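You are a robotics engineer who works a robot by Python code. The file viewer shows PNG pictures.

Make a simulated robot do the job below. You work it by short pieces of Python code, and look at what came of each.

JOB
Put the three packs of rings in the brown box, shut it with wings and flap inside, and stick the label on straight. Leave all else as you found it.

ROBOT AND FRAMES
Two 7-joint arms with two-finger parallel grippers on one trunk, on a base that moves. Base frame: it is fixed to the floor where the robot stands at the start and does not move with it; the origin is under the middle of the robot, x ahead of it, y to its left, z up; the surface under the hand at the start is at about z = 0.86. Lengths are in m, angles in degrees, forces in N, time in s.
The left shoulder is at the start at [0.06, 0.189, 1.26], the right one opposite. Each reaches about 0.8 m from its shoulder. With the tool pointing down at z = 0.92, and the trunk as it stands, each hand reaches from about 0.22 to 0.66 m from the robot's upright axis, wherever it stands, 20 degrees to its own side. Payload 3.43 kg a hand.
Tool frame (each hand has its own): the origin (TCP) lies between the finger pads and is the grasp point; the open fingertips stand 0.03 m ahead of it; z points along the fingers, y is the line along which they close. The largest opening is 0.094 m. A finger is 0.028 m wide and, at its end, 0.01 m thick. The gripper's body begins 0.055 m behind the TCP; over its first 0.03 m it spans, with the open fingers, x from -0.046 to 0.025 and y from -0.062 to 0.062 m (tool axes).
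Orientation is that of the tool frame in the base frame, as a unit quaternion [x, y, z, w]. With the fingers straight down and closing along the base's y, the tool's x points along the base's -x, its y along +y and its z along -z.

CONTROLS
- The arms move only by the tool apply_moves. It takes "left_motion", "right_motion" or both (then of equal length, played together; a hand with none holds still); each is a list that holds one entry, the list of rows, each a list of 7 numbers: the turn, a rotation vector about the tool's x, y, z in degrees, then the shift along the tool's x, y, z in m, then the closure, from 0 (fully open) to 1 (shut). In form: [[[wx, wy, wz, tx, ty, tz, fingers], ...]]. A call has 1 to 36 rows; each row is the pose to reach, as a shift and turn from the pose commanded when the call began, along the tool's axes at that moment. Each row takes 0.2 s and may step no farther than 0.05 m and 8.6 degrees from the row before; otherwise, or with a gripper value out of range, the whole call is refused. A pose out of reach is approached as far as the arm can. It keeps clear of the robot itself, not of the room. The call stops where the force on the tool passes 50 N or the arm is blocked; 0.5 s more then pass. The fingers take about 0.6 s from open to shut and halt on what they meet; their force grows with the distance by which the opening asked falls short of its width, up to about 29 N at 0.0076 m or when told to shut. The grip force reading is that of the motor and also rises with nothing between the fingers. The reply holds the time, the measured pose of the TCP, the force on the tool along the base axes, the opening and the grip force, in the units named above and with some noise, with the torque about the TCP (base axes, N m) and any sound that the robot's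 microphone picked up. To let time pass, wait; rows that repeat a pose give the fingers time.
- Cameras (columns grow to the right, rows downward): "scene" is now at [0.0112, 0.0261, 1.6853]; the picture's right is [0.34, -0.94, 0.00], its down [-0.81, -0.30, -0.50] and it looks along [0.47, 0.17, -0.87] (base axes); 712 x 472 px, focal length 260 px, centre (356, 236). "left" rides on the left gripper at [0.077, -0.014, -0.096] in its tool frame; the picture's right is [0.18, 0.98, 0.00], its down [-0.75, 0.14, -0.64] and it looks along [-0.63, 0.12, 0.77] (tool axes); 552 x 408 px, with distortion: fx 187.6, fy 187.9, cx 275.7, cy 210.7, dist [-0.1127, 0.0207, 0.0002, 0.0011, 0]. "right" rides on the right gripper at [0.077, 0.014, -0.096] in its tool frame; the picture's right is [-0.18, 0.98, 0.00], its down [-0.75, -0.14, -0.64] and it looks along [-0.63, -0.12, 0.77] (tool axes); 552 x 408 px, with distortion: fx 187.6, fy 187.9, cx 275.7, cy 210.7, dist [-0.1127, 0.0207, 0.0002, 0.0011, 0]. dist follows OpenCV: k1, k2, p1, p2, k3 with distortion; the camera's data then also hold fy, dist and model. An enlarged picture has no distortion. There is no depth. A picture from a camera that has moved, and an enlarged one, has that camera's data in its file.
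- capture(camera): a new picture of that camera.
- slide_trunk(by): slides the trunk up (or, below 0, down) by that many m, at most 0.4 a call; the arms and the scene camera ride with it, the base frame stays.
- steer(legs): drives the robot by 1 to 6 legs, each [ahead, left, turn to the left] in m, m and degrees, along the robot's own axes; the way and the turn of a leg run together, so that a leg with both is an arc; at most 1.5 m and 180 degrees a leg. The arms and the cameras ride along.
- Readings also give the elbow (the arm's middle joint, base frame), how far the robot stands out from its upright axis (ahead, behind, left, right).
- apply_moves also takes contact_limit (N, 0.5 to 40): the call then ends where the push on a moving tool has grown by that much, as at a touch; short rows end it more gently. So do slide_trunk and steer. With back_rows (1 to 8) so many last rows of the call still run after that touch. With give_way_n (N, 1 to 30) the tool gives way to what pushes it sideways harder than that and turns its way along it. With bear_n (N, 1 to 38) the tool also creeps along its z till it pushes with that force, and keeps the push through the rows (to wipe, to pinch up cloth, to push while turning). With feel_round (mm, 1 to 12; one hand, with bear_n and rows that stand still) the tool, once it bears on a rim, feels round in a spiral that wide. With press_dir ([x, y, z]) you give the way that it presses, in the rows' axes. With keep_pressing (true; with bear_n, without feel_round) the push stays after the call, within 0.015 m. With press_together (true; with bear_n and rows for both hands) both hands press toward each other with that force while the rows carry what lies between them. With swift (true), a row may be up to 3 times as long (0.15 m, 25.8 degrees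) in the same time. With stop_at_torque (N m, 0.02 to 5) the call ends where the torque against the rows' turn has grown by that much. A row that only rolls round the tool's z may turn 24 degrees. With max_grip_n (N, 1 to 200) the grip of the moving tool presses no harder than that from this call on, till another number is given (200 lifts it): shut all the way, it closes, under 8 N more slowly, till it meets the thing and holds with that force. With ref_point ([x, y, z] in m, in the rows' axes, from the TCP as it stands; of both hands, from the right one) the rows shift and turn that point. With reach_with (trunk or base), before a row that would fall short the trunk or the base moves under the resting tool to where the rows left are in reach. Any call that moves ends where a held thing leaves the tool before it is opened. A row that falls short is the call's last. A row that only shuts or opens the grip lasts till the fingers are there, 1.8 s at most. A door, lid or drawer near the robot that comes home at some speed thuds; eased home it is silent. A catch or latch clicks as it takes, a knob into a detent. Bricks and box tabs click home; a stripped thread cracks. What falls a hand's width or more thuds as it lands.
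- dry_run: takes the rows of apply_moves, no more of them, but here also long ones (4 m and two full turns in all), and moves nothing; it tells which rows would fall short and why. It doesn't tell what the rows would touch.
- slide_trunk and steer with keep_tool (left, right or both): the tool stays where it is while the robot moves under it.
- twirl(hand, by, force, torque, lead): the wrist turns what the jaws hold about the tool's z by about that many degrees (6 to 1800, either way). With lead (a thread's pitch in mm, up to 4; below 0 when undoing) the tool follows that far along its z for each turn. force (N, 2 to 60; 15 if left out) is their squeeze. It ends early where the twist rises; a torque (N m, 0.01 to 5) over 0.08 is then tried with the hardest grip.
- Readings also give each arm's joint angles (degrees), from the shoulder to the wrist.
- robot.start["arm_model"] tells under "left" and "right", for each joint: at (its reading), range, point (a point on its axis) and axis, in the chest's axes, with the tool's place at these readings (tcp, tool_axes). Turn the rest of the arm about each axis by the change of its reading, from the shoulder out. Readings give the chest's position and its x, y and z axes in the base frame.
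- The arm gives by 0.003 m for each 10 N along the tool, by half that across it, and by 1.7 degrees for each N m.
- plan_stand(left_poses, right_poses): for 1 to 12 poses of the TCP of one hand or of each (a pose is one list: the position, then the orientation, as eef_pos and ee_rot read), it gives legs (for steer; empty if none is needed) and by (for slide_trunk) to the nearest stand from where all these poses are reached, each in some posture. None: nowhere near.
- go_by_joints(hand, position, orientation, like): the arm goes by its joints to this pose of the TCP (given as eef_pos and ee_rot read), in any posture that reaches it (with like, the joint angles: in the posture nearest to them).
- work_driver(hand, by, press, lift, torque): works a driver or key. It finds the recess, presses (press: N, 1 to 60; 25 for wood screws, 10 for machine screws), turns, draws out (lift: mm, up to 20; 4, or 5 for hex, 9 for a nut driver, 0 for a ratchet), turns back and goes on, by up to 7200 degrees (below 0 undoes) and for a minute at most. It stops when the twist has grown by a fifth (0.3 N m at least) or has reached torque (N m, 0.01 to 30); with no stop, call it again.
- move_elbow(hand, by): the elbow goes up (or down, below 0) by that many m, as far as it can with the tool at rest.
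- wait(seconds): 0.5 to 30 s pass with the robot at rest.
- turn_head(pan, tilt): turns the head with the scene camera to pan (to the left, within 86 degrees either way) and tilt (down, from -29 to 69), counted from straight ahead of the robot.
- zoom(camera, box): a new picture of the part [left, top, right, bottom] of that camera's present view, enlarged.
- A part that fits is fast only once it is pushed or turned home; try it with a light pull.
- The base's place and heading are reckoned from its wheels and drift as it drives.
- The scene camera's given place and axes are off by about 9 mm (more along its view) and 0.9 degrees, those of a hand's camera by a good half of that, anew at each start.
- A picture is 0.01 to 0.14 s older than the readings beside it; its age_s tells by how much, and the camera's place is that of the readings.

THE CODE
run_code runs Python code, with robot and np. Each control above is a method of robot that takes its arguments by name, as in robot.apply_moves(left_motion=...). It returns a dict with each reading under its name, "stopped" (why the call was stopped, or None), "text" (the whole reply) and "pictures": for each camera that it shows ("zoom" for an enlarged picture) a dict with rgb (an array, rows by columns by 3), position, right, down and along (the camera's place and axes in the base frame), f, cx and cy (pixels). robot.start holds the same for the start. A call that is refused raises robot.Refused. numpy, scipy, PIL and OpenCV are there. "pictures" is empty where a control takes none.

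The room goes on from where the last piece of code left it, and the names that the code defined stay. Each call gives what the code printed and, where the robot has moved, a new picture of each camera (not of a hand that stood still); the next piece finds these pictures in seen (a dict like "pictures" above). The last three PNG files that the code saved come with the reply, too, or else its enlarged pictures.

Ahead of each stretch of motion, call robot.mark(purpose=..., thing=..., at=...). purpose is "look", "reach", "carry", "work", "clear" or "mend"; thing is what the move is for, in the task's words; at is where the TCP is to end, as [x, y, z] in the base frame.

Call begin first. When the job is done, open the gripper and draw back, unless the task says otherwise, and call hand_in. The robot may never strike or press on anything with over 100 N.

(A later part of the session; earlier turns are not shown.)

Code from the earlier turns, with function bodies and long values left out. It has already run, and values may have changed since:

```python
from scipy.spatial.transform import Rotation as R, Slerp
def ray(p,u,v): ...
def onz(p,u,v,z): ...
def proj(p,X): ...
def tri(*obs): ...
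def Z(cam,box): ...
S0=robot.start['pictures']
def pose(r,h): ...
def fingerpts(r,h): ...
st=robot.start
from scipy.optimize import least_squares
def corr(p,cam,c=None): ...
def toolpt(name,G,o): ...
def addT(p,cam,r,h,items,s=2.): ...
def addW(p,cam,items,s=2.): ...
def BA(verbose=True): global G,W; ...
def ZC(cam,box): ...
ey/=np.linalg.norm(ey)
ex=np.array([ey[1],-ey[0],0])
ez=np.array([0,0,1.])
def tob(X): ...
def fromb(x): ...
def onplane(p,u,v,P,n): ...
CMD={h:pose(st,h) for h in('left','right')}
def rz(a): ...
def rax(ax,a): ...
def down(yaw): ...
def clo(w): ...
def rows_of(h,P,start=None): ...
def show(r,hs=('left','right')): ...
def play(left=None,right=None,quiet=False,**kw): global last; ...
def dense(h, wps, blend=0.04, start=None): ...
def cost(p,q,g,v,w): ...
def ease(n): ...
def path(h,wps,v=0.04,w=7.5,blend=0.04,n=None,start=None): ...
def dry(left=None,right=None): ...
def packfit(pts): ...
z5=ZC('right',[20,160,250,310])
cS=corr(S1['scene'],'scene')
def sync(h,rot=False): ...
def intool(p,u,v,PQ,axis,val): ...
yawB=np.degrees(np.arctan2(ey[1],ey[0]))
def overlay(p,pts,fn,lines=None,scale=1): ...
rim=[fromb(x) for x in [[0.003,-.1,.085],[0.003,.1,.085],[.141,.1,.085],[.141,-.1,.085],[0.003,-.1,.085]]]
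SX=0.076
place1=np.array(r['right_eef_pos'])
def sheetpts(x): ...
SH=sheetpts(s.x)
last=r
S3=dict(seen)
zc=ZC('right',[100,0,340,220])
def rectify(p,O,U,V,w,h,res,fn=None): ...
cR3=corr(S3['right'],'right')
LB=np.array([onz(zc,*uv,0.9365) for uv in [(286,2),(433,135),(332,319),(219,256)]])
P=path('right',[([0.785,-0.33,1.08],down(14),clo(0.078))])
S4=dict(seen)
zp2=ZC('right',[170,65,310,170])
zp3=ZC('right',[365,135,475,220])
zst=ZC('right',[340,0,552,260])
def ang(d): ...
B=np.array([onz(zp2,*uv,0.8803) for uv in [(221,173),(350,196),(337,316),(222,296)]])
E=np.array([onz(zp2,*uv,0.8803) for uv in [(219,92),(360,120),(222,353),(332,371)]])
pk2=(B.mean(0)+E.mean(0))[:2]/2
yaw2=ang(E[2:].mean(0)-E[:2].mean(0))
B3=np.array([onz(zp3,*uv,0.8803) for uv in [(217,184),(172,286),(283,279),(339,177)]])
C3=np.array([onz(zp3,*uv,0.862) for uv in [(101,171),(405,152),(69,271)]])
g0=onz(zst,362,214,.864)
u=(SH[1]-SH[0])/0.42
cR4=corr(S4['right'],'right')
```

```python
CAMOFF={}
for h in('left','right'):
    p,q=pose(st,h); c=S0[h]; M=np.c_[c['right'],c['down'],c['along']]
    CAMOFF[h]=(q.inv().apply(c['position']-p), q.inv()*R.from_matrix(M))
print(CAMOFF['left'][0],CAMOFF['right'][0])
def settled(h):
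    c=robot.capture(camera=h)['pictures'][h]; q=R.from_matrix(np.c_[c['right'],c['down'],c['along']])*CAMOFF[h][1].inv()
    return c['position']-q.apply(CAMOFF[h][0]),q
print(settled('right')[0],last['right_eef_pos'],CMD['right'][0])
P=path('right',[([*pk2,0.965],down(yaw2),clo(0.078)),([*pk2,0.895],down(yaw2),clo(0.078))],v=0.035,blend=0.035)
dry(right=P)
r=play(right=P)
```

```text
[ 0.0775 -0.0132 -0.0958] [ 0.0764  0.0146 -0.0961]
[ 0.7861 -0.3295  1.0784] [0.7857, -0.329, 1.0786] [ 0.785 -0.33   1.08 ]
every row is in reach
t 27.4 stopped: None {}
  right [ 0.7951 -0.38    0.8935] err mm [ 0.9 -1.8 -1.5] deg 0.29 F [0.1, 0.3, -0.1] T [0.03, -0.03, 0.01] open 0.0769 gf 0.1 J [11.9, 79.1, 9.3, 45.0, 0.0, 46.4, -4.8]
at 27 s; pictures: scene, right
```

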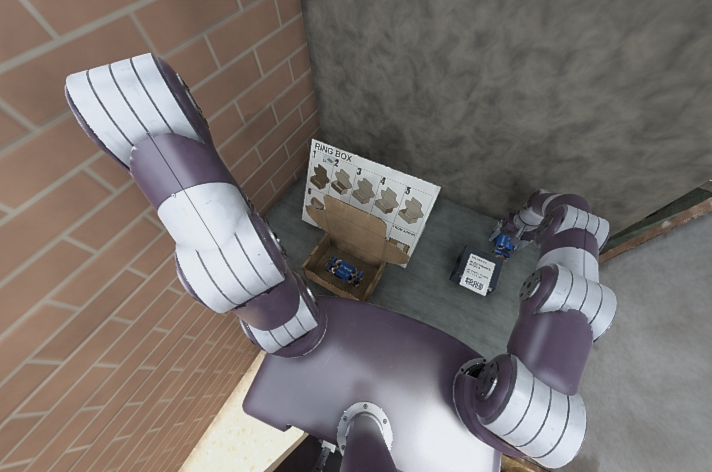

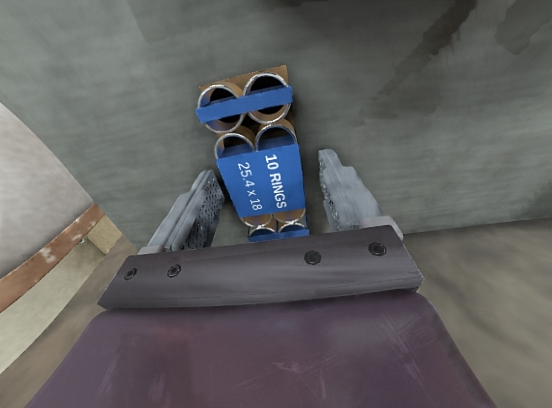

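```python
def resync(h):
    p,q=settled(h); CMD[h]=(p,CMD[h][1]); return p
resync('right'); tgt=np.array([*pk2,0.894])
r=play(right=[(tgt,down(yaw2),clo(0.06)),(tgt,down(yaw2),1.0)],max_grip_n=20)
zg2=settled('right')[0][2]
if 0.049<r['right_opening']<0.054:
    P=path('right',[([pk2[0],pk2[1],1.02],down(yaw2+3),1),(fromb([0.078,-0.29,0.16]),down(yawB-3),1),(fromb([0.074,0,0.145]),down(yawB),1)],blend=0.06,v=0.042)
    print(len(P)); d=dry(right=P)
    if d['text'].startswith('every'):
        robot.mark(purpose='carry',thing='second pack of rings',at=list(fromb([SX,0,0.058])))
        r=play(right=P)
```

```text
t 28.9 stopped: None {}
  right [ 0.7914 -0.378   0.8948] err mm [-2.8  0.2  0.8] deg 0.12 F [0.9, 0.4, 0.3] T [0.02, 0.1, -0.03] open 0.0523 gf 17.2 J [11.8, 77.4, 10.3, 46.8, -0.2, 45.4, -4.7]
22
every row is in reach
t 33.9 stopped: None {}
  right [0.4969 0.1087 1.0064] err mm [-3.6  3.1  1.4] deg 0.31 F [0.7, 0.6, -2.0] T [0.05, 0.0, -0.03] open 0.0523 gf 17.8 J [-58.9, 40.0, 24.5, 82.5, 0.1, 32.7, -21.4]
at 34 s; pictures: scene, right
```

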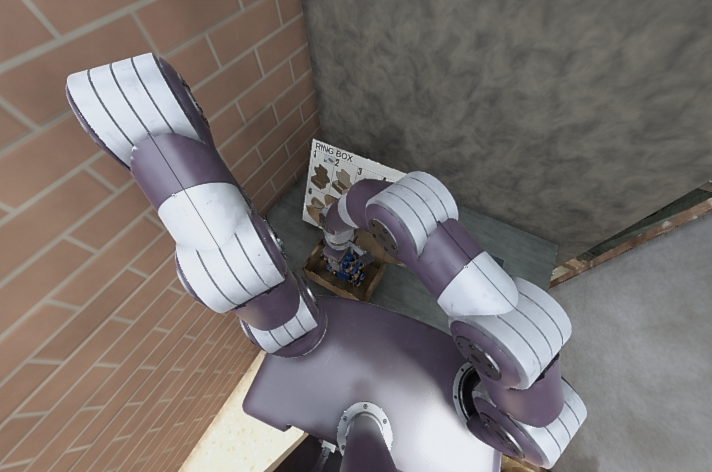

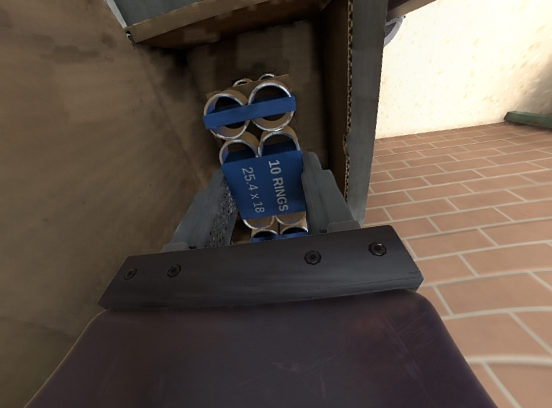

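```python
pR=resync('right'); print(tob(pR))
zl=ZC('left',[30,80,240,240]); z1=ZC('right',[90,0,420,245])
band=lambda c,z:[fromb([c[0]+a*0.026,c[1]+b*0.0248,z]) for a,b in[(1,1),(1,-1),(-1,-1),(-1,1),(1,1)]]
overlay(zl,[W['FRt'],W['FLt'],W['FRb'],W['FLb']],'a.png',[band(tob(place1),0.0233),band(tob(pR),pR[2]-0.86-0.0142),rim])
overlay(z1,[],'b.png',[rim])
```

```text
[0.072  0.0016 0.1452]
at 34 s; pictures: a.png, b.png
```

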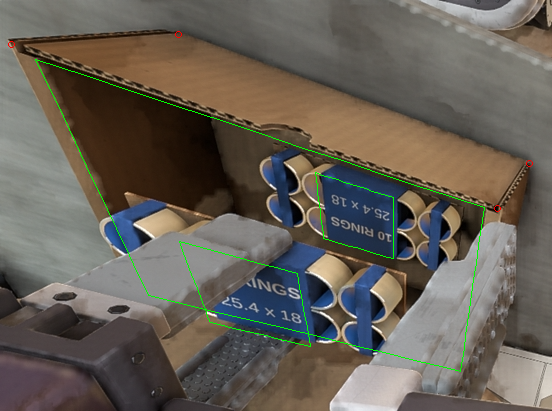

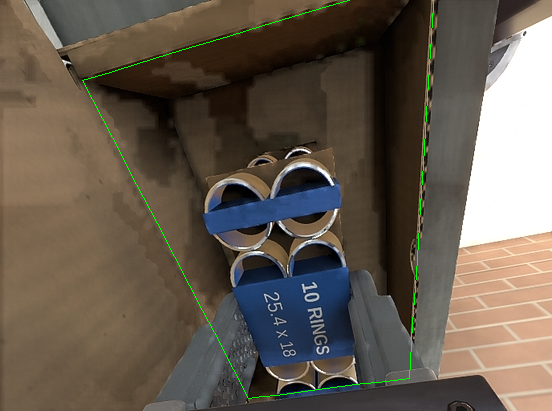

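```python
c3=corr(S4['scene'],'scene')
def hdir(p,u,v): o,d=ray(p,u,v); return o[:2],d[:2]/np.linalg.norm(d[:2])
Ls=[hdir(cS,357,60),hdir(c3,316,100),hdir(zst,520,355)]
A=sum(np.eye(2)-np.outer(d,d) for o,d in Ls); b=sum((np.eye(2)-np.outer(d,d))@o for o,d in Ls); print('room corner',np.linalg.solve(A,b))
r=play(right=path('right',[(fromb([SX,0.0005,0.064]),down(yawB),1)],v=0.03))
print(tob(resync('right')))
r=play(right=[(fromb([SX,0.0005,z]),down(yawB),1) for z in (0.061,0.059,0.0575,0.056)],contact_limit=3)
print(tob(resync('right')))
```

```text
room corner [0.9665 0.386 ]
t 35.8 stopped: None {}
  right [0.5017 0.1048 0.9273] err mm [-0.8 -1.   3.3] deg 0.31 F [-0.4, 0.0, -1.4] T [0.0, 0.01, -0.01] open 0.0523 gf 17.6 J [-58.2, 50.9, 26.8, 76.3, 0.1, 25.8, -22.1]
[ 0.0758 -0.0001  0.0667]
t 37.3 stopped: stopped in row 4 (right hand): the force on the tool changed by as much as was asked; the commanded pose now lies on the row's line, as far along as the tool got {}
  right [0.5013 0.1043 0.9188] err mm [0. 0. 0.] deg 0.0 F [0.1, -1.0, -0.6] T [-0.05, -0.04, 0.02] open 0.0523 gf 17.6 J [-58.2, 52.2, 26.8, 75.3, -0.2, 25.5, -21.8]
[ 0.0768 -0.0005  0.0597]
at 37 s; pictures: scene, right
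```

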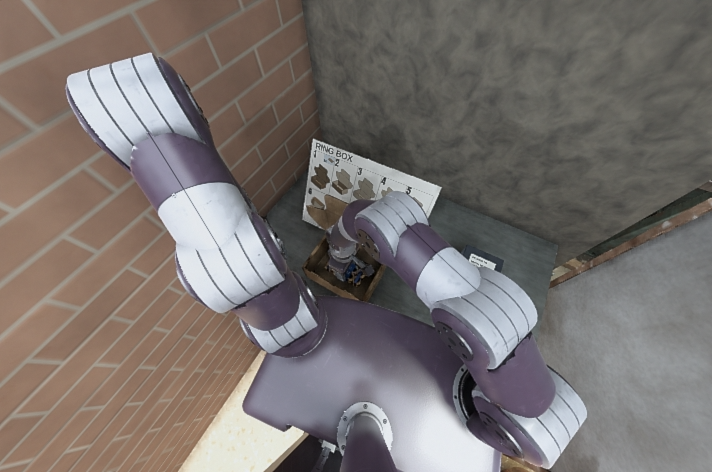

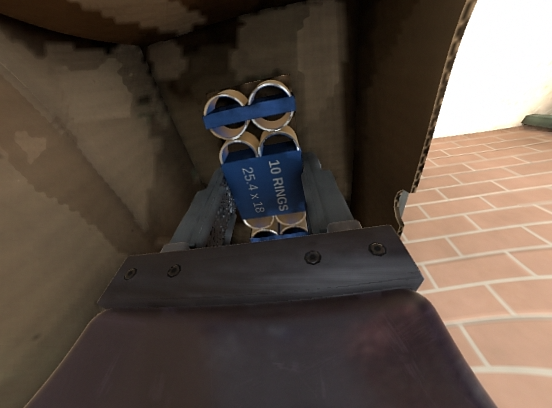

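```python
def inter2(Ls):
    A=sum(np.eye(2)-np.outer(d,d) for o,d in Ls); b=sum((np.eye(2)-np.outer(d,d))@o for o,d in Ls); return np.linalg.solve(A,b)
def edge_u(p,v,u0,u1):
    im=np.array(p['rgb'],float)[v-2:v+3].mean(0); f=(im[:,0]-im[:,1])/(im.sum(1)+1); d=-np.diff(f[u0:u1]); i=np.argmax(d); w=np.clip(d[max(i-1,0):i+2],0,None); return u0+.5+(np.arange(max(i-1,0),i+2)[:len(w)]*w).sum()/w.sum()
La=[hdir(cS,edge_u(cS,v,340,375),v) for v in (15,35,55,75,90)]; Lb=[hdir(c3,edge_u(c3,v,290,335),v) for v in (15,45,75,100,120)]
print([round(ang(d),2) for o,d in La+Lb]); print(inter2(La+Lb),inter2(La+Lb+[hdir(zst,520,400)]*3))
```

```text
[np.float64(21.32), np.float64(20.91), np.float64(20.95), np.float64(21.02), np.float64(21.09), np.float64(31.6), np.float64(29.93), np.float64(34.42), np.float64(30.15), np.float64(30.19)]
[0.8942 0.3643] [1.0333 0.4309]
at 37 s; pictures: none, as the robot has not moved
```

```python
p0=CMD['right'][0].copy(); place2=p0.copy()
b0=np.array(last['robot x, y, heading'][:2]); b1=np.array([0.25,-0.075]); TURN=30
post=np.array([0.853,-0.075,1.005])
pre=np.r_[b0,0]+rz(-TURN).apply(post-np.r_[b1,0]); print(pre)
for f in np.linspace(0,1,5):
    x=np.r_[b0+(b1-b0)*f,0]+rz(-TURN*(1-f)).apply(post-np.r_[b1,0]); print(x,'to wall',0.9348+(x[1]+0.0975)*0.166-x[0])
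robot.mark(purpose='clear',thing='second pack of rings',at=list(fromb([0.072,0,0.15])))
P=[(p0,down(yawB),clo(0.068))]
P+=path('right',[(fromb([0.072,0,0.16]),down(yawB),clo(0.068)),(fromb([0.075,-0.28,0.16]),down(yawB-3),clo(0.07)),(pre,down(97.5-TURN),clo(0.072))],blend=0.05,v=0.042,start=P[-1])
print(len(P)); d=dry(right=P)
if d['text'].startswith('every'): r=play(right=P)
```

```text
[ 0.7326 -0.3787  1.005 ]
[ 0.7326 -0.3787  1.005 ] to wall 0.15550748151798333
[ 0.7774 -0.3074  1.005 ] to wall 0.12255589568281333
[ 0.8127 -0.2322  1.005 ] to wall 0.09979185797101964
[ 0.8379 -0.1543  1.005 ] to wall 0.0874370378027497
[ 0.853 -0.075  1.005] to wall 0.08553500000000003
20
every row is in reach
t 42.2 stopped: None {}
  right [ 0.7335 -0.3754  1.0047] err mm [ 0.9  3.3 -0.3] deg 0.33 F [-0.6, -0.5, -0.1] T [0.02, 0.0, -0.03] open 0.0712 gf 0.0 J [13.0, 46.4, 22.0, 72.0, 0.3, 39.5, -81.1]
at 42 s; pictures: scene, right
```

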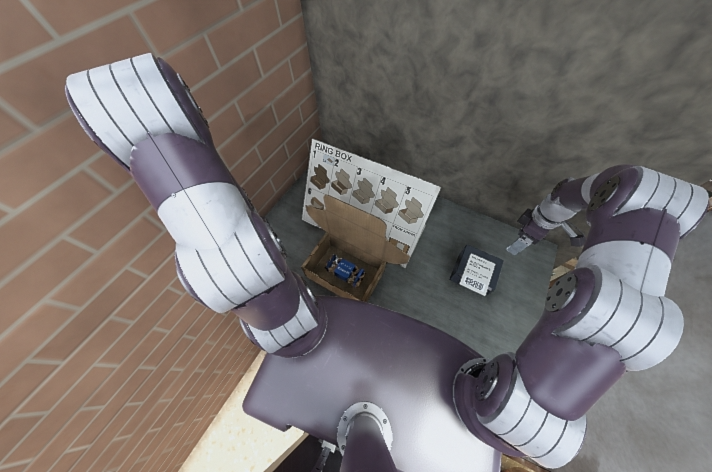

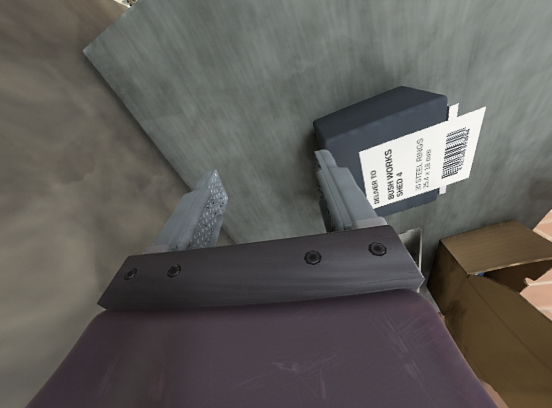

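```python
S5=dict(seen); r5=last
zlab_side=ZC('right',[330,70,520,230]); zlab_sc=ZC('scene',[430,235,530,305])
leg=rz(-TURN/2).apply(np.r_[b1-b0,0])
robot.mark(purpose='reach',thing='third pack of rings',at=[0.8705,-0.0413,0.8945])
r=robot.steer(legs=[[float(leg[0]),float(leg[1]),TURN]],keep_tool='left'); last=r
sync('left',True); sync('right',True); print(r['text'])
```

```text
time_s: 47.1
left_eef_pos: [0.4179, 0.304, 1.0636]
left_ee_rot: [-0.006, 1.0, 0.0, -0.002]
left_wrist_force: [1.0, 0.0, 0.5]
left_wrist_torque: [0.0, -0.01, -0.02]
left_opening: 0.0943
left_grip_force: 0.0
left_joint angles: [10.4, 13.0, 26.4, 122.0, -0.4, 18.8, -40.0]
left_elbow: [0.3259, 0.2254, 1.5122]
right_eef_pos: [0.851, -0.0633, 1.0029]
right_ee_rot: [0.759, -0.652, -0.001, -0.001]
right_wrist_force: [-0.4, -0.8, -0.2]
right_wrist_torque: [-0.01, 0.04, 0.05]
right_opening: 0.0712
right_grip_force: 0.1
right_joint angles: [13.0, 46.2, 22.1, 72.2, 0.3, 39.3, -81.2]
right_elbow: [0.6592, -0.1247, 1.3978]
trunk travel left (down, up): [-0.832, 0.158]
robot x, y, heading: [0.2456, -0.0769, 30.8]
stands out: [0.577, 0.257, 0.301, 0.389]
chest position: [0.2506, -0.0759, 1.2589]
chest axes: [[0.8603, 0.5098, -0.0016], [-0.5098, 0.8603, 0.0002], [0.0015, 0.0006, 1.0]]
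head pan, tilt: [20.0, 60.0]
at 47 s; pictures: scene, right, left, 093_zoom.png, 094_zoom.png
```

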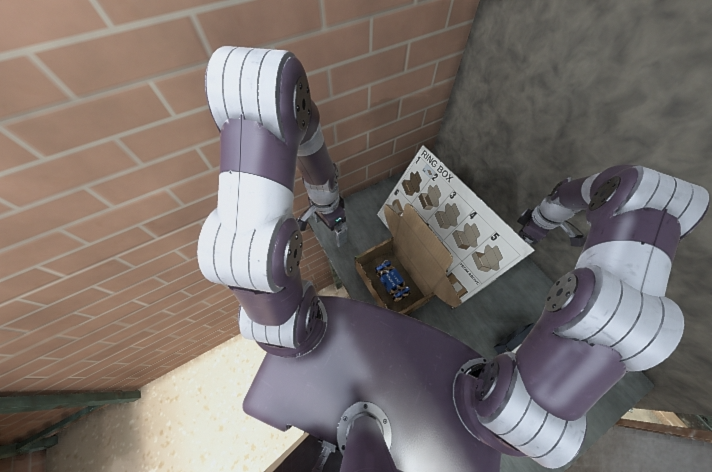

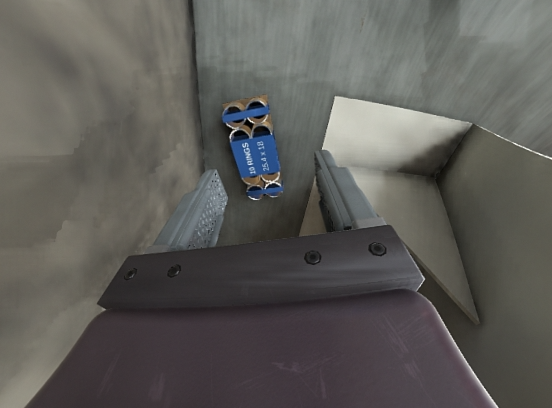

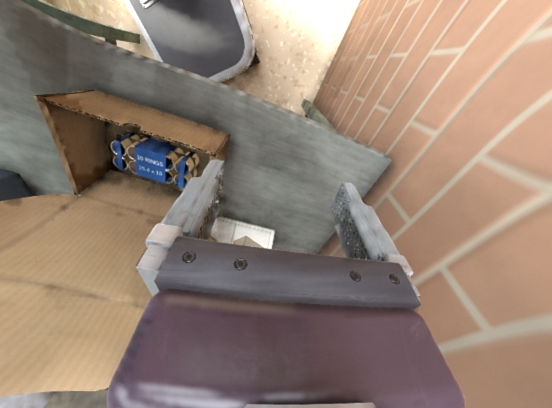

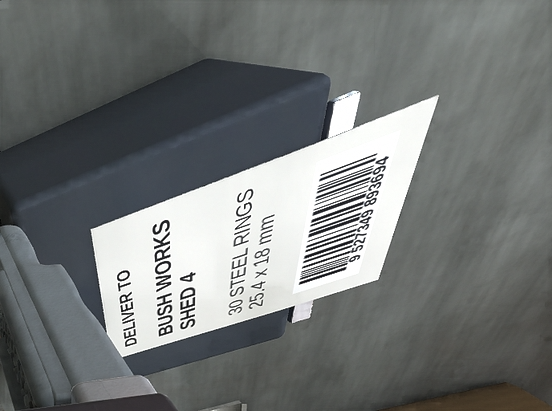

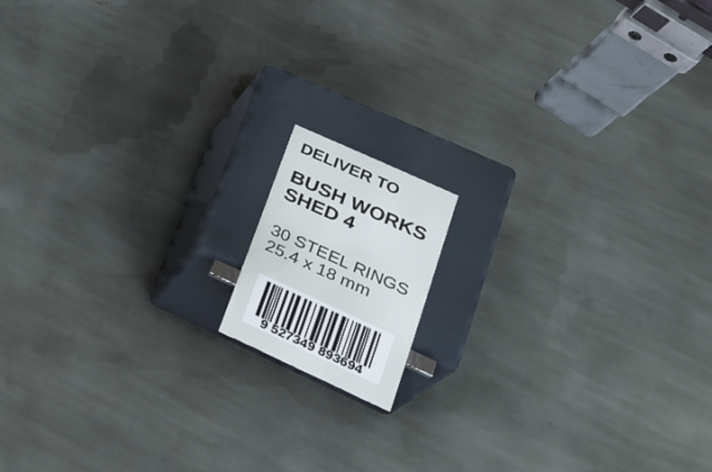

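```python
S6=dict(seen); r6=last
zq=ZC('right',[170,80,350,215]); zs=ZC('scene',[470,150,650,280])
def fk(h,J,r):
    m=st['arm_model'][h]; Rm=R.identity(); t=np.zeros(3); pts=[]; axs=[]
    for i in range(7):
        p=Rm.apply(m['point'][i])+t; a=Rm.apply(m['axis'][i]); pts.append(p); axs.append(a)
        d=rax(a,J[i]-m['at'][i]); t=d.apply(t-p)+p; Rm=d*Rm
    pts.append(Rm.apply(m['tcp'])+t)
    A=np.array(r['chest axes']); C=np.array(r['chest position'])
    return np.array(pts)@A+C, R.from_matrix(A.T@Rm.as_matrix()@np.array(m['tool_axes']).T), np.array(axs)@A
pts,q,_=fk('right',r['right_joint angles'],r); print(pts,q.as_quat())
overlay(zs,list(pts[3:])+list(SH),'a.png',[list(pts[3:])]); overlay(zq,list(B3)+[[0.777,-0.1043,0.862]],'b.png')
print(np.linalg.norm(pts[5]-zs['position']),zs['f'],(pts[5]-zs['position'])@zs['along'])
```

```text
[[ 0.3972 -0.2094  1.1592]
 [ 0.3972 -0.2095  1.2592]
 [ 0.5064 -0.1748  1.369 ]
 [ 0.6592 -0.1263  1.3955]
 [ 0.7372 -0.1014  1.3508]
 [ 0.8487 -0.0658  1.2088]
 [ 0.8487 -0.0654  1.1388]
 [ 0.849  -0.0647  1.0038]] [ 0.7583 -0.652  -0.0009 -0.0026]
0.7697754082534207 942.1 0.5866442990354209
at 47 s; pictures: a.png, b.png
```

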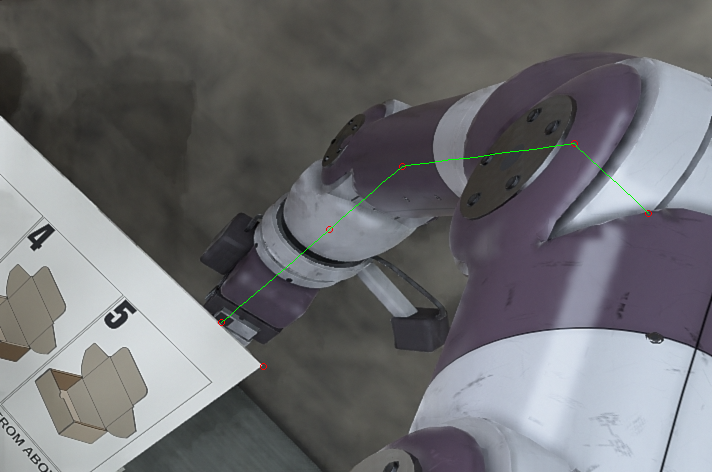

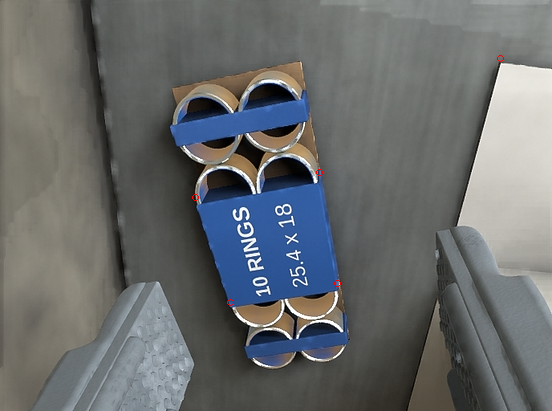

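```python
B=np.array([onz(zq,*uv,0.8803) for uv in [(197,204),(321,182),(339,290),(231,306)]])
E=np.array([onz(zq,*uv,0.8803) for uv in [(174,137),(309,109),(247,352),(346,338)]])
pk3=(B.mean(0)+E.mean(0))[:2]/2; yaw3=ang(E[2:].mean(0)-E[:2].mean(0)); print(B.mean(0),E.mean(0),yaw3)
CMD['right']=settled('right')
P=path('right',[([*pk3,0.955],down(yaw3),clo(0.072)),([*pk3,0.8955],down(yaw3),clo(0.072))],v=0.03,blend=0.025)
d=dry(right=P)
if d['text'].startswith('every'): r=play(right=P); print(r['right_elbow'])
```

```text
[ 0.87   -0.0384  0.8803] [ 0.87   -0.038   0.8803] 97.737303211889
every row is in reach
t 48.9 stopped: None {}
  right [ 0.8718 -0.0354  0.8946] err mm [ 1.8  2.8 -0.9] deg 0.25 F [-0.4, -0.4, 0.0] T [0.0, 0.01, -0.02] open 0.0712 gf 0.1 J [10.7, 68.3, 18.7, 55.0, -0.1, 37.9, -77.6]
[0.6876, -0.1022, 1.2925]
at 49 s; pictures: scene, right
```

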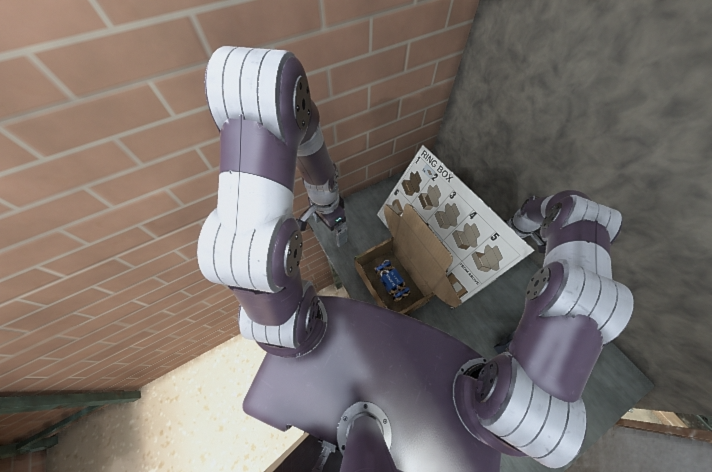

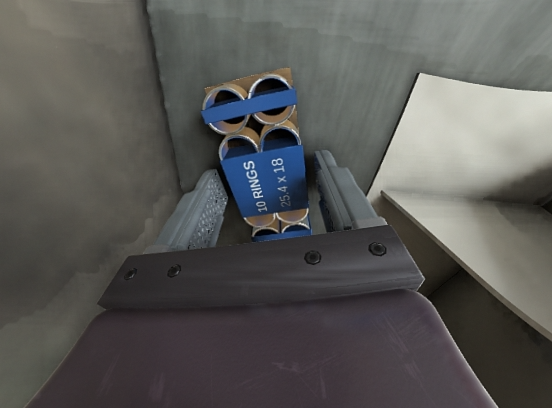

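```python
resync('right'); tgt=np.array([*pk3,0.8945])
r=play(right=[(tgt,down(yaw3),clo(0.06)),(tgt,down(yaw3),1.0)],max_grip_n=20)
c6=corr(S6['scene'],'scene'); print('green frame foot',onz(c6,138,397,0),onz(c6,55,440,0))
def arcleg(b0,h0,b1,h1):
    t=h1-h0; d=rz(-(h0+t/2)).apply(np.r_[np.array(b1)-b0,0]); k=1 if abs(t)<1e-6 else np.radians(t/2)/np.sin(np.radians(t/2))
    return [float(d[0]*k),float(d[1]*k),float(t)]
def arcpose(b0,h0,leg,f):
    t=leg[2]*f; k=1 if abs(t)<1e-6 else np.sin(np.radians(t/2))/np.radians(t/2)
    return np.r_[b0,0]+rz(h0+t/2).apply([leg[0]*f*k,leg[1]*f*k,0]),h0+t
b0=np.array(last['robot x, y, heading'][:2]); h0=last['robot x, y, heading'][2]
b1=fromb([-0.38,-0.02,0])[:2]; leg=arcleg(b0,h0,b1,-9.7); print(b1,leg)
outp=np.array([0.825,-0.20,1.015])
for f in np.linspace(0,1,9):
    b,h=arcpose(b0,h0,leg,f); print(b[:2],round(h,1),b+rz(h-h0).apply(outp-np.r_[b0,0]))
if 0.049<r['right_opening']<0.054:
    P=path('right',[([pk3[0]-0.006,pk3[1],0.995],down(yaw3),1),(outp,down(yaw3),1)],blend=0.05,v=0.038)
    d=dry(right=P)
    if d['text'].startswith('every'):
        robot.mark(purpose='carry',thing='third pack of rings',at=list(fromb([SX,0,0.079])))
        r=play(right=P)
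```

```text
t 50.2 stopped: None {}
  right [ 0.8673 -0.0375  0.8935] err mm [-2.7  0.7 -1. ] deg 0.23 F [-0.8, 0.2, 1.0] T [0.07, -0.03, 0.07] open 0.052 gf 17.9 J [10.7, 67.4, 19.5, 56.1, -0.1, 36.8, -77.5]
green frame foot [-0.7742  0.6786  0.    ] [-1.1761  0.7565  0.    ]
[0.0496 0.1621] [-0.1523216274360545, 0.2764608557652857, -40.4]
[ 0.2456 -0.0769] 30.7 [ 0.825 -0.2    1.015]
[ 0.2125 -0.0554] 25.6 [ 0.7788 -0.2291  1.015 ]
[ 0.1814 -0.0311] 20.6 [ 0.7303 -0.2539  1.015 ]
[ 0.1526 -0.0042] 15.6 [ 0.6797 -0.2744  1.015 ]
[0.1263 0.0252] 10.5 [ 0.6276 -0.2904  1.015 ]
[0.1027 0.0567] 5.4 [ 0.5742 -0.3018  1.015 ]
[0.0819 0.0903] 0.4 [ 0.52   -0.3083  1.015 ]
[0.0641 0.1255] -4.7 [ 0.4655 -0.3101  1.015 ]
[0.0496 0.1621] -9.7 [ 0.411  -0.3071  1.015 ]
every row is in reach
t 52.5 stopped: None {}
  right [ 0.8226 -0.2001  1.0127] err mm [-2.4 -0.1 -2.3] deg 0.25 F [-0.6, -0.3, -1.7] T [0.02, 0.01, 0.0] open 0.052 gf 17.6 J [29.6, 35.1, 28.2, 84.5, -0.1, 32.1, -96.4]
at 52 s; pictures: scene, right
```

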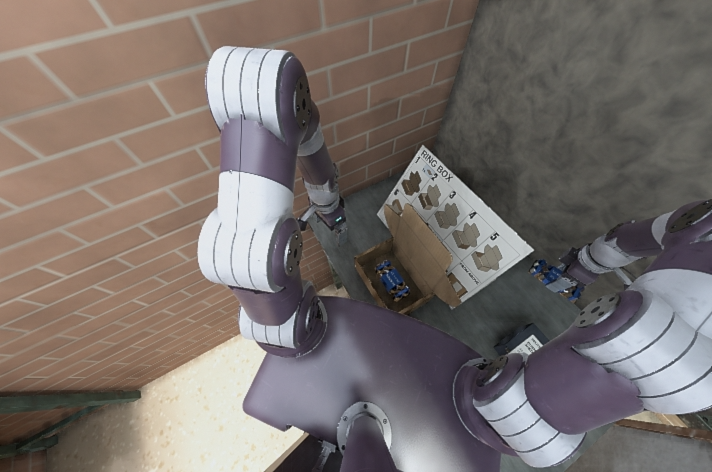

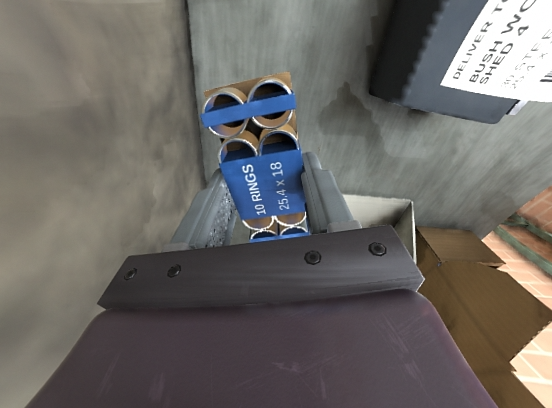

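```python
r=robot.steer(legs=[leg],keep_tool='left'); last=r
sync('left',True); sync('right',True); print(r['text'])
zb=ZC('scene',[380,130,560,290]); zl=ZC('left',[0,60,280,270])
```

```text
time_s: 59.3
left_eef_pos: [0.4202, 0.305, 1.0652]
left_ee_rot: [-0.001, 1.0, 0.0, -0.004]
left_wrist_force: [-0.3, -0.2, -0.1]
left_wrist_torque: [-0.01, -0.03, -0.01]
left_opening: 0.0943
left_grip_force: 0.0
left_joint angles: [2.4, 12.0, 26.9, 123.1, 0.2, 18.3, 7.7]
left_elbow: [0.3051, 0.3182, 1.5159]
right_eef_pos: [0.4072, -0.3005, 1.0135]
right_ee_rot: [-0.476, 0.88, -0.001, -0.001]
right_wrist_force: [-0.1, 0.5, -1.9]
right_wrist_torque: [-0.02, -0.01, 0.0]
right_opening: 0.052
right_grip_force: 17.3
right_joint angles: [29.5, 35.0, 28.3, 84.6, -0.1, 32.0, -96.4]
right_elbow: [0.2737, -0.1899, 1.4311]
trunk travel left (down, up): [-0.832, 0.158]
robot x, y, heading: [0.0546, 0.1649, -9.9]
stands out: [0.483, 0.26, 0.265, 0.489]
chest position: [0.057, 0.164, 1.2599]
chest axes: [[0.9847, -0.1745, -0.0015], [0.1745, 0.9847, 0.0004], [0.0014, -0.0007, 1.0]]
head pan, tilt: [20.0, 60.0]
at 59 s; pictures: scene, right, 109_zoom.png, 110_zoom.png
```

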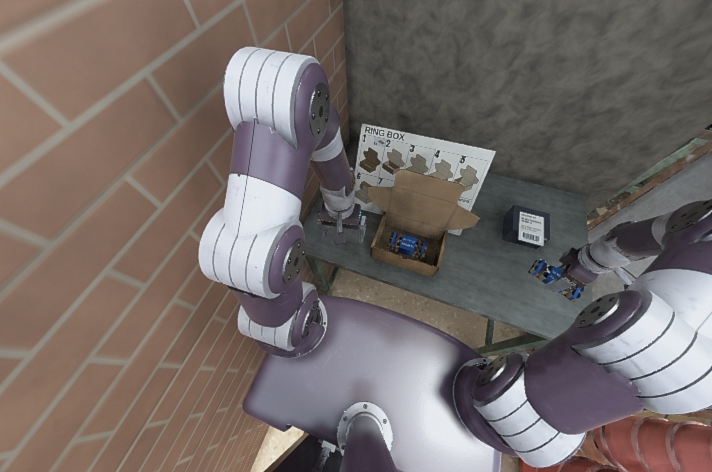

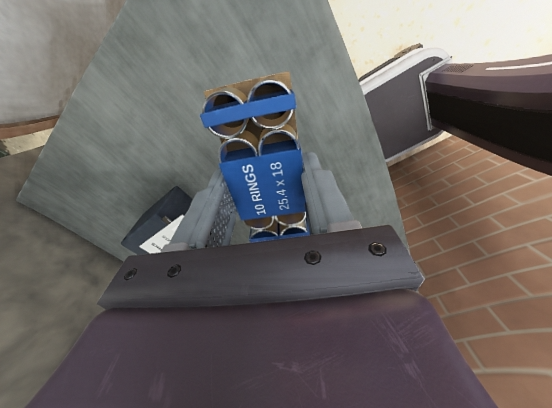

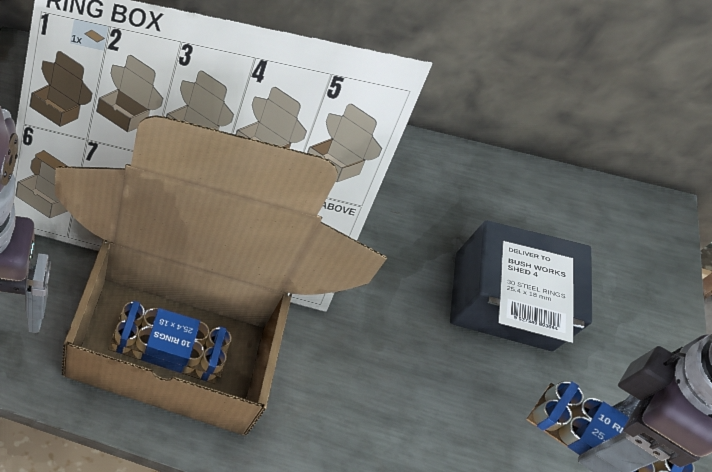

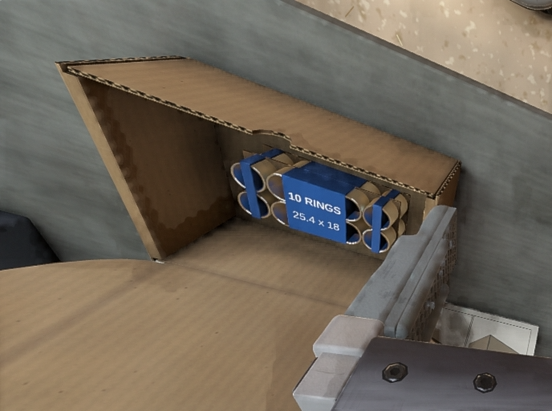

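```python
zb2=ZC('scene',[355,200,475,280])
for n,a,b in [('FLt',(64,343),(433,197)),('FLb',(65,375),(461,162)),('FRt',(266,405),(55,63)),('FRb',(246,433),(186,57)),('BRt',(289,294),(160,261))]:
    X,e=tri((zb,*a),(zl,*b)); print(n,tob(X),e,tob(W[n]))
Bs=np.array([onz(zl,*uv,0.9045) for uv in [(283,175),(345,195),(346,244),(287,228)]]); print(tob(Bs),tob(Bs.mean(0)))
Bs=np.array([onz(zb,*uv,0.9045) for uv in [(158,309),(199,320),(188,360),(147,347)]]); print(tob(Bs),tob(Bs.mean(0)))
print([onz(zb,*uv,0.9365) for uv in [(573,341),(499,322),(503,240),(572,257)]],LB)
overlay(zb2,[],'a.png',[rim])
```

```text
FLt [-0.0054  0.1055  0.0996] [0.0009, 0.0009] [0.     0.1073 0.0864]
FLb [ 0.0059  0.1045 -0.0066] [0.0002, 0.0002] [0.001  0.1091 0.0028]
FRt [ 0.0003 -0.1114  0.086 ] [0.0012, 0.0012] [ 0.     -0.1073  0.085 ]
FRb [ 0.0009 -0.1107  0.0025] [0.0011, 0.0011] [ 0.0014 -0.1073 -0.0012]
BRt [ 0.1454 -0.11    0.0823] [0.0008, 0.0008] [ 0.1448 -0.1045  0.0834]
[[ 0.0494 -0.025   0.0445]
 [ 0.0496  0.0229  0.0445]
 [ 0.102   0.0225  0.0445]
 [ 0.1031 -0.0285  0.0445]] [ 0.076  -0.002   0.0445]
[[ 0.0997  0.0231  0.0445]
 [ 0.1012 -0.0252  0.0445]
 [ 0.047  -0.0256  0.0445]
 [ 0.0475  0.022   0.0445]] [ 0.0738 -0.0014  0.0445]
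[array([ 0.547 , -0.3181,  0.9365]), array([ 0.5578, -0.2428,  0.9365]), array([ 0.6715, -0.2604,  0.9365]), array([ 0.6601, -0.3348,  0.9365])] [[ 0.5503 -0.3149  0.9365]
 [ 0.5611 -0.2412  0.9365]
 [ 0.6732 -0.2563  0.9365]
 [ 0.6618 -0.3314  0.9365]]
at 59 s; pictures: a.png
```

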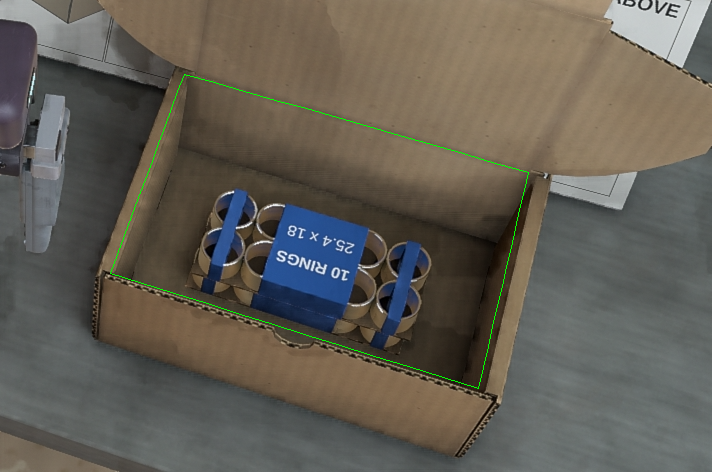

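```python
BO=fromb([-0.001,-0.0028,0])
rim=[fromb(x) for x in [[0.003,-.1,.085],[0.003,.1,.085],[.141,.1,.085],[.141,-.1,.085],[0.003,-.1,.085]]]
CMD['right']=settled('right')
P=path('right',[(fromb([0.072,-0.22,0.152]),down(yawB),1),(fromb([0.074,0.0005,0.15]),down(yawB),1),(fromb([SX,0.0005,0.088]),down(yawB),1)],blend=0.03,v=0.038)
d=dry(right=P)
r=play(right=P)
print(tob(resync('right')))
r=play(right=[(fromb([SX,0.0005,z]),down(yawB),1) for z in (0.084,0.0815,0.0795,0.078,0.0765)],contact_limit=3)
print(tob(resync('right')))
```

```text
every row is in reach
t 63.1 stopped: None {}
  right [0.4995 0.1042 0.946 ] err mm [-1.6  1.  -2. ] deg 0.26 F [-0.5, 0.9, -0.5] T [-0.02, 0.01, -0.04] open 0.052 gf 17.4 J [-28.0, 46.8, 29.0, 75.9, -0.2, 28.4, -62.2]
[ 0.0762 -0.0002  0.0865]
t 64.8 stopped: stopped in row 5 (right hand): the force on the tool changed by as much as was asked; the commanded pose now lies on the row's line, as far along as the tool got {}
  right [0.5    0.1024 0.9371] err mm [0. 0. 0.] deg 0.0 F [0.4, 0.7, 0.6] T [0.02, -0.06, 0.01] open 0.052 gf 17.0 J [-27.8, 48.4, 29.0, 74.8, -0.2, 27.8, -62.3]
[ 0.077  -0.0003  0.0782]
at 65 s; pictures: scene, right
```

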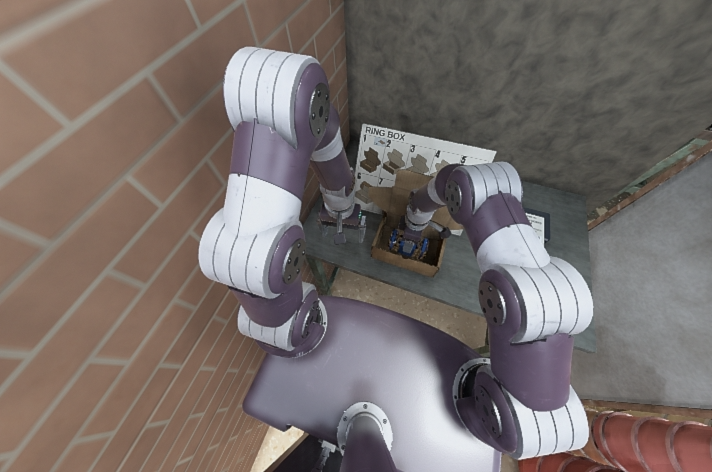

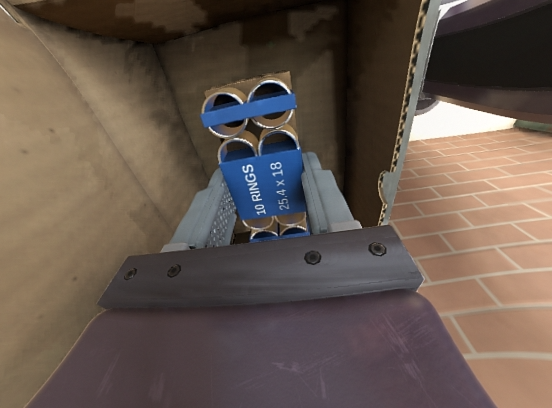

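```python
def tilt(a): return rax(ey,-a)
P0=fromb([0.141,0,0])
print([tob(onplane(zb2,*uv,P0,ex)) for uv in [(250,100),(350,128),(480,166)]],[tob(onplane(zb,*uv,P0,ex)) for uv in [(150,173),(220,191),(300,213),(126,163),(322,217),(230,131)]])
p0=CMD['right'][0].copy(); YF=-0.02; CR=np.array([0.1422,YF,0.2235]); TH0=22; DT=0.066
def flap_pose(th,d=DT,g=1.): return (fromb(CR+d*np.array([-np.sin(np.radians(th)),0,np.cos(np.radians(th))])),tilt(th)*down(yawB),g)
go=clo(0.074)
PA=[(p0,down(yawB),clo(0.068))]
PA+=path('right',[(fromb([0.070,0,0.15]),down(yawB),clo(0.068)),(fromb([0.066,YF,0.338]),tilt(TH0)*down(yawB),go),(fromb([0.113,YF,0.334]),tilt(TH0)*down(yawB),go),flap_pose(TH0,DT,go)],blend=0.022,v=0.038,start=PA[-1])
for p,q,g in PA[6:]: print(tob(p+q.apply([0,-0.037,0.03])),tob(p+q.apply([0,-0.047,0.03])))
PB=[flap_pose(t) for t in np.linspace(TH0,116,16)]
print(len(PA)); dry(right=PA+PB)
```

```text
[array([0.141 , 0.0623, 0.0796]), array([0.141 , 0.0033, 0.0802]), array([ 0.141 , -0.0717,  0.0794])] [array([0.141 , 0.071 , 0.2256]), array([0.141 , 0.0006, 0.2264]), array([ 0.141 , -0.0775,  0.2252]), array([0.141 , 0.0964, 0.2309]), array([ 0.141 , -0.0976,  0.2278]), array([0.141 , 0.009 , 0.3077])]
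[ 0.1106 -0.0124  0.2461] [ 0.1203 -0.0124  0.2485]
[ 0.1112 -0.0163  0.2861] [ 0.1207 -0.0163  0.2891]
[ 0.1216 -0.0198  0.3209] [ 0.1309 -0.0198  0.3247]
[ 0.1553 -0.02    0.313 ] [ 0.1646 -0.02    0.3168]
[ 0.1617 -0.02    0.285 ] [ 0.171  -0.02    0.2888]
[ 0.163  -0.02    0.2707] [ 0.1723 -0.02    0.2745]
12
right hand would fall short: row 22, 23, 24, 25, 26, 27, 28 (row 22: joint 3, 6 at its end (1 is at the shoulder); short by 0.008 m and 7.0 degrees; another posture of the arm reaches the last pose; with reach_with the robot looks for a place from which the rows are in reach)
at 65 s; pictures: scene
```

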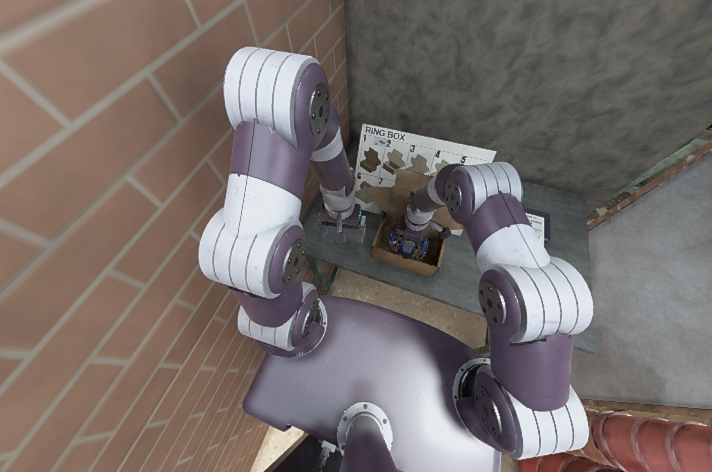

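```python
RNG=np.array(st['arm_model']['right']['range'])
def ik(h,p,q,J0,r=None,q3pref=27,lim=True):
    r=r or last; J0=np.array(J0,float)
    def f(J):
        pts,Q,_=fk(h,J,r); return np.r_[(pts[-1]-p)*1000,np.degrees((Q*q.inv()).as_rotvec())*4,(J[2]-q3pref)*0.02,(J-J0)*0.002]
    b=(RNG[:,0],RNG[:,1]) if lim else (-np.inf,np.inf)
    s=least_squares(f,np.clip(J0,RNG[:,0]+.01,RNG[:,1]-.01) if lim else J0,bounds=b,max_nfev=60)
    return s.x,np.linalg.norm(s.fun[:6])
def track(h,P,J0,**kw):
    J=J0
    for p,q,g in P:
        J,e=ik(h,p,q,J,**kw); print(tob(p),np.round(J),round(e,1))
    return J
for YF in(-0.02,-0.065):
    CR=np.array([0.1422,YF,0.2235]); print(YF)
    track('right',[flap_pose(t) for t in (116,100,80,60,50,40,30,20)],[-40,30,30,120,40,-100,-90])
```

```text
-0.02
[ 0.0829 -0.02    0.1946] [ -41.   54.   70.   54.   40. -115.  -91.] 0.0
[ 0.0772 -0.02    0.212 ] [ -44.   61.   28.  106.   47. -110.  -79.] 0.0
[ 0.0772 -0.02    0.235 ] [-44.  42.  27. 119.  43. -86. -85.] 0.0
[ 0.085  -0.02    0.2565] [-40.  24.  27. 120.  44. -53. -98.] 0.0
[ 0.0916 -0.02    0.2659] [ -36.   18.   27.  116.   51.  -35. -110.] 0.0
[ 0.0998 -0.02    0.2741] [ -33.   15.   27.  109.   76.  -21. -138.] 0.0
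[ 0.1092 -0.02    0.2807] [ -30.   36.  -12.  124.  108.  -16. -172.] 7.0
[ 0.1196 -0.02    0.2855] [ -29.   37.  -12.  124.  108.  -13. -172.] 46.3
-0.065
[ 0.0829 -0.065   0.1946] [ -33.   48.   84.   47.   32. -115.  -91.] 0.0
[ 0.0772 -0.065   0.212 ] [ -36.   57.   36.  106.   39. -115.  -78.] 0.0
[ 0.0772 -0.065   0.235 ] [-36.  42.  27. 125.  35. -92. -82.] 0.0
[ 0.085  -0.065   0.2565] [-32.  22.  27. 126.  33. -56. -93.] 0.0
[ 0.0916 -0.065   0.2659] [ -29.   15.   27.  121.   39.  -36. -103.] 0.0
[ 0.0998 -0.065   0.2741] [ -26.   12.   27.  114.   59.  -19. -127.] 0.0
[ 0.1092 -0.065   0.2807] [ -24.   33.  -12.  128.  102.  -12. -172.] 3.7
[ 0.1196 -0.065   0.2855] [ -22.   35.  -12.  128.  102.   -9. -172.] 43.1
at 65 s; pictures: none, as the robot has not moved
```

```python
YF=-0.04; CR=np.array([0.1422,YF,0.2240]); TH0=38
shR=fk('right',last['right_joint angles'],last)[0][1]; shL=fk('left',last['left_joint angles'],last)[0][1]; print(tob(shR),tob(shL))
def inplane(sh,p,a):
    d=np.array(p)-sh; d[2]=0; d/=np.linalg.norm(d); return rax(np.cross(ez,d),-a)
def flap_pose(th,d=DT,g=1.,off=0.):
    s,c=np.sin(np.radians(th)),np.cos(np.radians(th))
    return (fromb(CR+d*np.array([-s,0,c])+off*np.array([c,0,s])),tilt(th)*down(yawB),g)
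PA=[(p0,down(yawB),clo(0.068))]
w1=fromb([0.070,-0.003,0.135]); w2=fromb([0.050,-0.03,0.26]); w3=fromb([0.060,YF,0.312])
PA+=path('right',[(w1,inplane(shR,w1,4)*down(yawB),clo(0.068)),(w2,inplane(shR,w2,38)*down(yawB),0),(w3,tilt(TH0+2)*down(yawB),0),flap_pose(TH0,0.105,0,0.008),flap_pose(TH0,DT,0,0.008)],blend=0.02,v=0.035,w=6.5,start=PA[-1])
for p,q,g in PA[6:]: print(tob(p+q.apply([0,-0.047,0.03])),tob(p+q.apply([0,-0.057,0.03])))
PB=[flap_pose(t) for t in np.linspace(TH0,114,14)]
print(len(PA)); dry(right=PA+PB)
```

```text
[-0.3151 -0.2023  0.3998] [-0.3127  0.1754  0.3998]
[ 0.1118 -0.0171  0.2103] [ 0.1209 -0.0175  0.2144]
[ 0.1085 -0.022   0.2399] [ 0.1172 -0.0227  0.2449]
[ 0.1074 -0.0271  0.267 ] [ 0.1156 -0.0278  0.2727]
[ 0.1101 -0.0325  0.2882] [ 0.1181 -0.033   0.2942]
[ 0.1144 -0.0375  0.3083] [ 0.1221 -0.0376  0.3146]
[ 0.135  -0.04    0.3158] [ 0.1429 -0.04    0.322 ]
[ 0.155 -0.04   0.297] [ 0.1629 -0.04    0.3031]
[ 0.1634 -0.04    0.2862] [ 0.1713 -0.04    0.2924]
14
right hand would fall short: row 22, 23, 24, 25, 26, 27, 28 (row 22: joint 3, 6 at its end (1 is at the shoulder); short by 0.01 m and 7.0 degrees; another posture of the arm reaches the last pose; with reach_with the robot looks for a place from which the rows are in reach)
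at 65 s; pictures: scene
```

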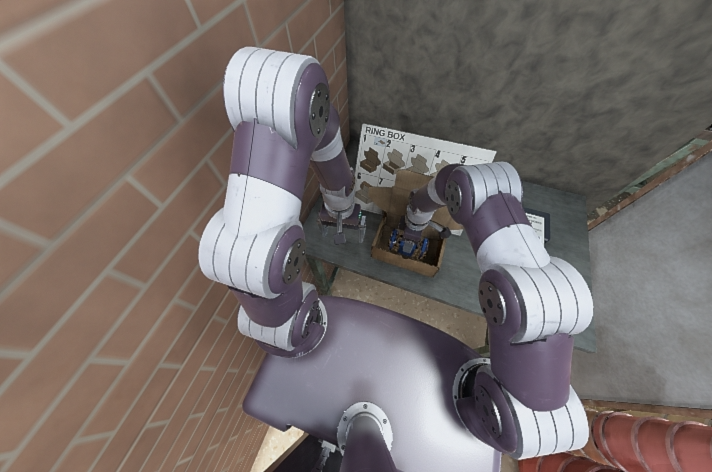

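```python
def makePA(bias=0):
    PA=[(p0,down(yawB),clo(0.068))]
    for x,y,z,a,o in [(0.075,0,0.095,0,.068),(0.072,-0.002,0.122,3,.068),(0.068,-0.006,0.15,9.5,.072),(0.063,-0.012,0.178,16.5,.08),(0.058,-0.018,0.205,23.5,.088),(0.054,-0.024,0.232,30.5,.094),(0.052,-0.03,0.258,37.5,.094)]:
        w=fromb([x,y,z]); PA.append((w,rax(ex,bias*min(a/15,1))*inplane(shR,w,a)*down(yawB),clo(o)))
    sl=Slerp([0,1],R.concatenate([PA[-1][1],tilt(TH0+3)*down(yawB)]))
    for (x,y,z),f in [((0.053,-0.035,0.282),.36),((0.058,-0.039,0.302),.72),((0.070,YF,0.312),1)]: PA.append((fromb([x,y,z]),sl(f),0))
    PA+=[flap_pose(TH0+1,0.103,0,0.009),flap_pose(TH0,0.088,0,0.008),flap_pose(TH0,0.074,0,0.008),flap_pose(TH0,DT,0,0.008)]
    return PA
for b in (0,-1,1):
    PA=makePA(b); print(b,len(PA)); dry(right=PA+PB)
PA=makePA(0); J=track('right',PA+PB,last['right_joint angles'])
```

```text
0 15
every row is in reach
-1 15
right hand would fall short: row 23, 24, 25, 26, 27, 28, 29 (row 23: joint 3, 6 at its end (1 is at the shoulder); short by 0.01 m and 7.0 degrees; another posture of the arm reaches the last pose; with reach_with the robot looks for a place from which the rows are in reach)
1 15
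every row is in reach
[ 0.077  -0.0003  0.0782] [-28.  50.  27.  75.   0.  28. -63.] 0.0
[ 0.075 -0.     0.095] [-28.  47.  27.  77.   0.  29. -63.] 0.0
[ 0.072 -0.002  0.122] [-28.  41.  27.  83.   0.  26. -63.] 0.0
[ 0.068 -0.006  0.15 ] [-27.  34.  27.  92.   0.  17. -63.] 0.0
[ 0.063 -0.012  0.178] [-27.  27.  27. 101.   0.   8. -63.] 0.0
[ 0.058 -0.018  0.205] [-27.  21.  27. 109.  -0.  -1. -63.] 0.0
[ 0.054 -0.024  0.232] [-26.  15.  27. 116.  -0.  -9. -64.] 0.0
[ 0.052 -0.03   0.258] [-25.  10.  27. 122.  -0. -17. -65.] 0.0
[ 0.053 -0.035  0.282] [-29.   6.  27. 122.  34. -14. -98.] 0.0
[ 0.058 -0.039  0.302] [ -32.    4.   27.  120.   67.  -17. -130.] 0.0
[ 0.07  -0.04   0.312] [ -33.    4.   27.  116.   81.  -21. -144.] 0.0
[ 0.0844 -0.04    0.3097] [ -31.    6.   27.  112.   90.  -19. -155.] 0.0
[ 0.0943 -0.04    0.2983] [ -30.    9.   27.  110.   90.  -18. -155.] 0.0
[ 0.1029 -0.04    0.2872] [ -29.   12.   27.  109.   85.  -17. -151.] 0.0
[ 0.1079 -0.04    0.2809] [ -29.   13.   27.  108.   82.  -17. -149.] 0.0
[ 0.1016 -0.04    0.276 ] [ -30.   13.   27.  109.   78.  -18. -144.] 0.0
[ 0.0965 -0.04    0.2716] [ -31.   14.   27.  114.   57.  -25. -120.] 0.0
[ 0.0919 -0.04    0.2667] [ -33.   16.   27.  118.   46.  -35. -108.] 0.0
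[ 0.0878 -0.04    0.2613] [ -35.   19.   27.  121.   41.  -46. -100.] 0.0
[ 0.0843 -0.04    0.2556] [-37.  24.  27. 123.  39. -56. -95.] 0.0
[ 0.0813 -0.04    0.2495] [-38.  29.  27. 124.  38. -67. -90.] 0.0
[ 0.0791 -0.04    0.2432] [-40.  35.  27. 124.  38. -77. -87.] 0.0
[ 0.0774 -0.04    0.2367] [-41.  41.  27. 122.  39. -87. -84.] 0.0
[ 0.0765 -0.04    0.23  ] [-41.  47.  27. 120.  41. -95. -81.] 0.0
[ 0.0762 -0.04    0.2233] [ -41.   53.   27.  116.   42. -103.  -79.] 0.0
[ 0.0766 -0.04    0.2166] [ -41.   58.   27.  112.   43. -109.  -78.] 0.0
[ 0.0777 -0.04    0.2099] [ -40.   62.   30.  105.   44. -115.  -78.] 0.0
[ 0.0795 -0.04    0.2034] [ -39.   53.   56.   80.   41. -115.  -84.] 0.0
[ 0.0819 -0.04    0.1972] [ -38.   50.   73.   58.   38. -115.  -89.] 0.0
at 65 s; pictures: scene
```

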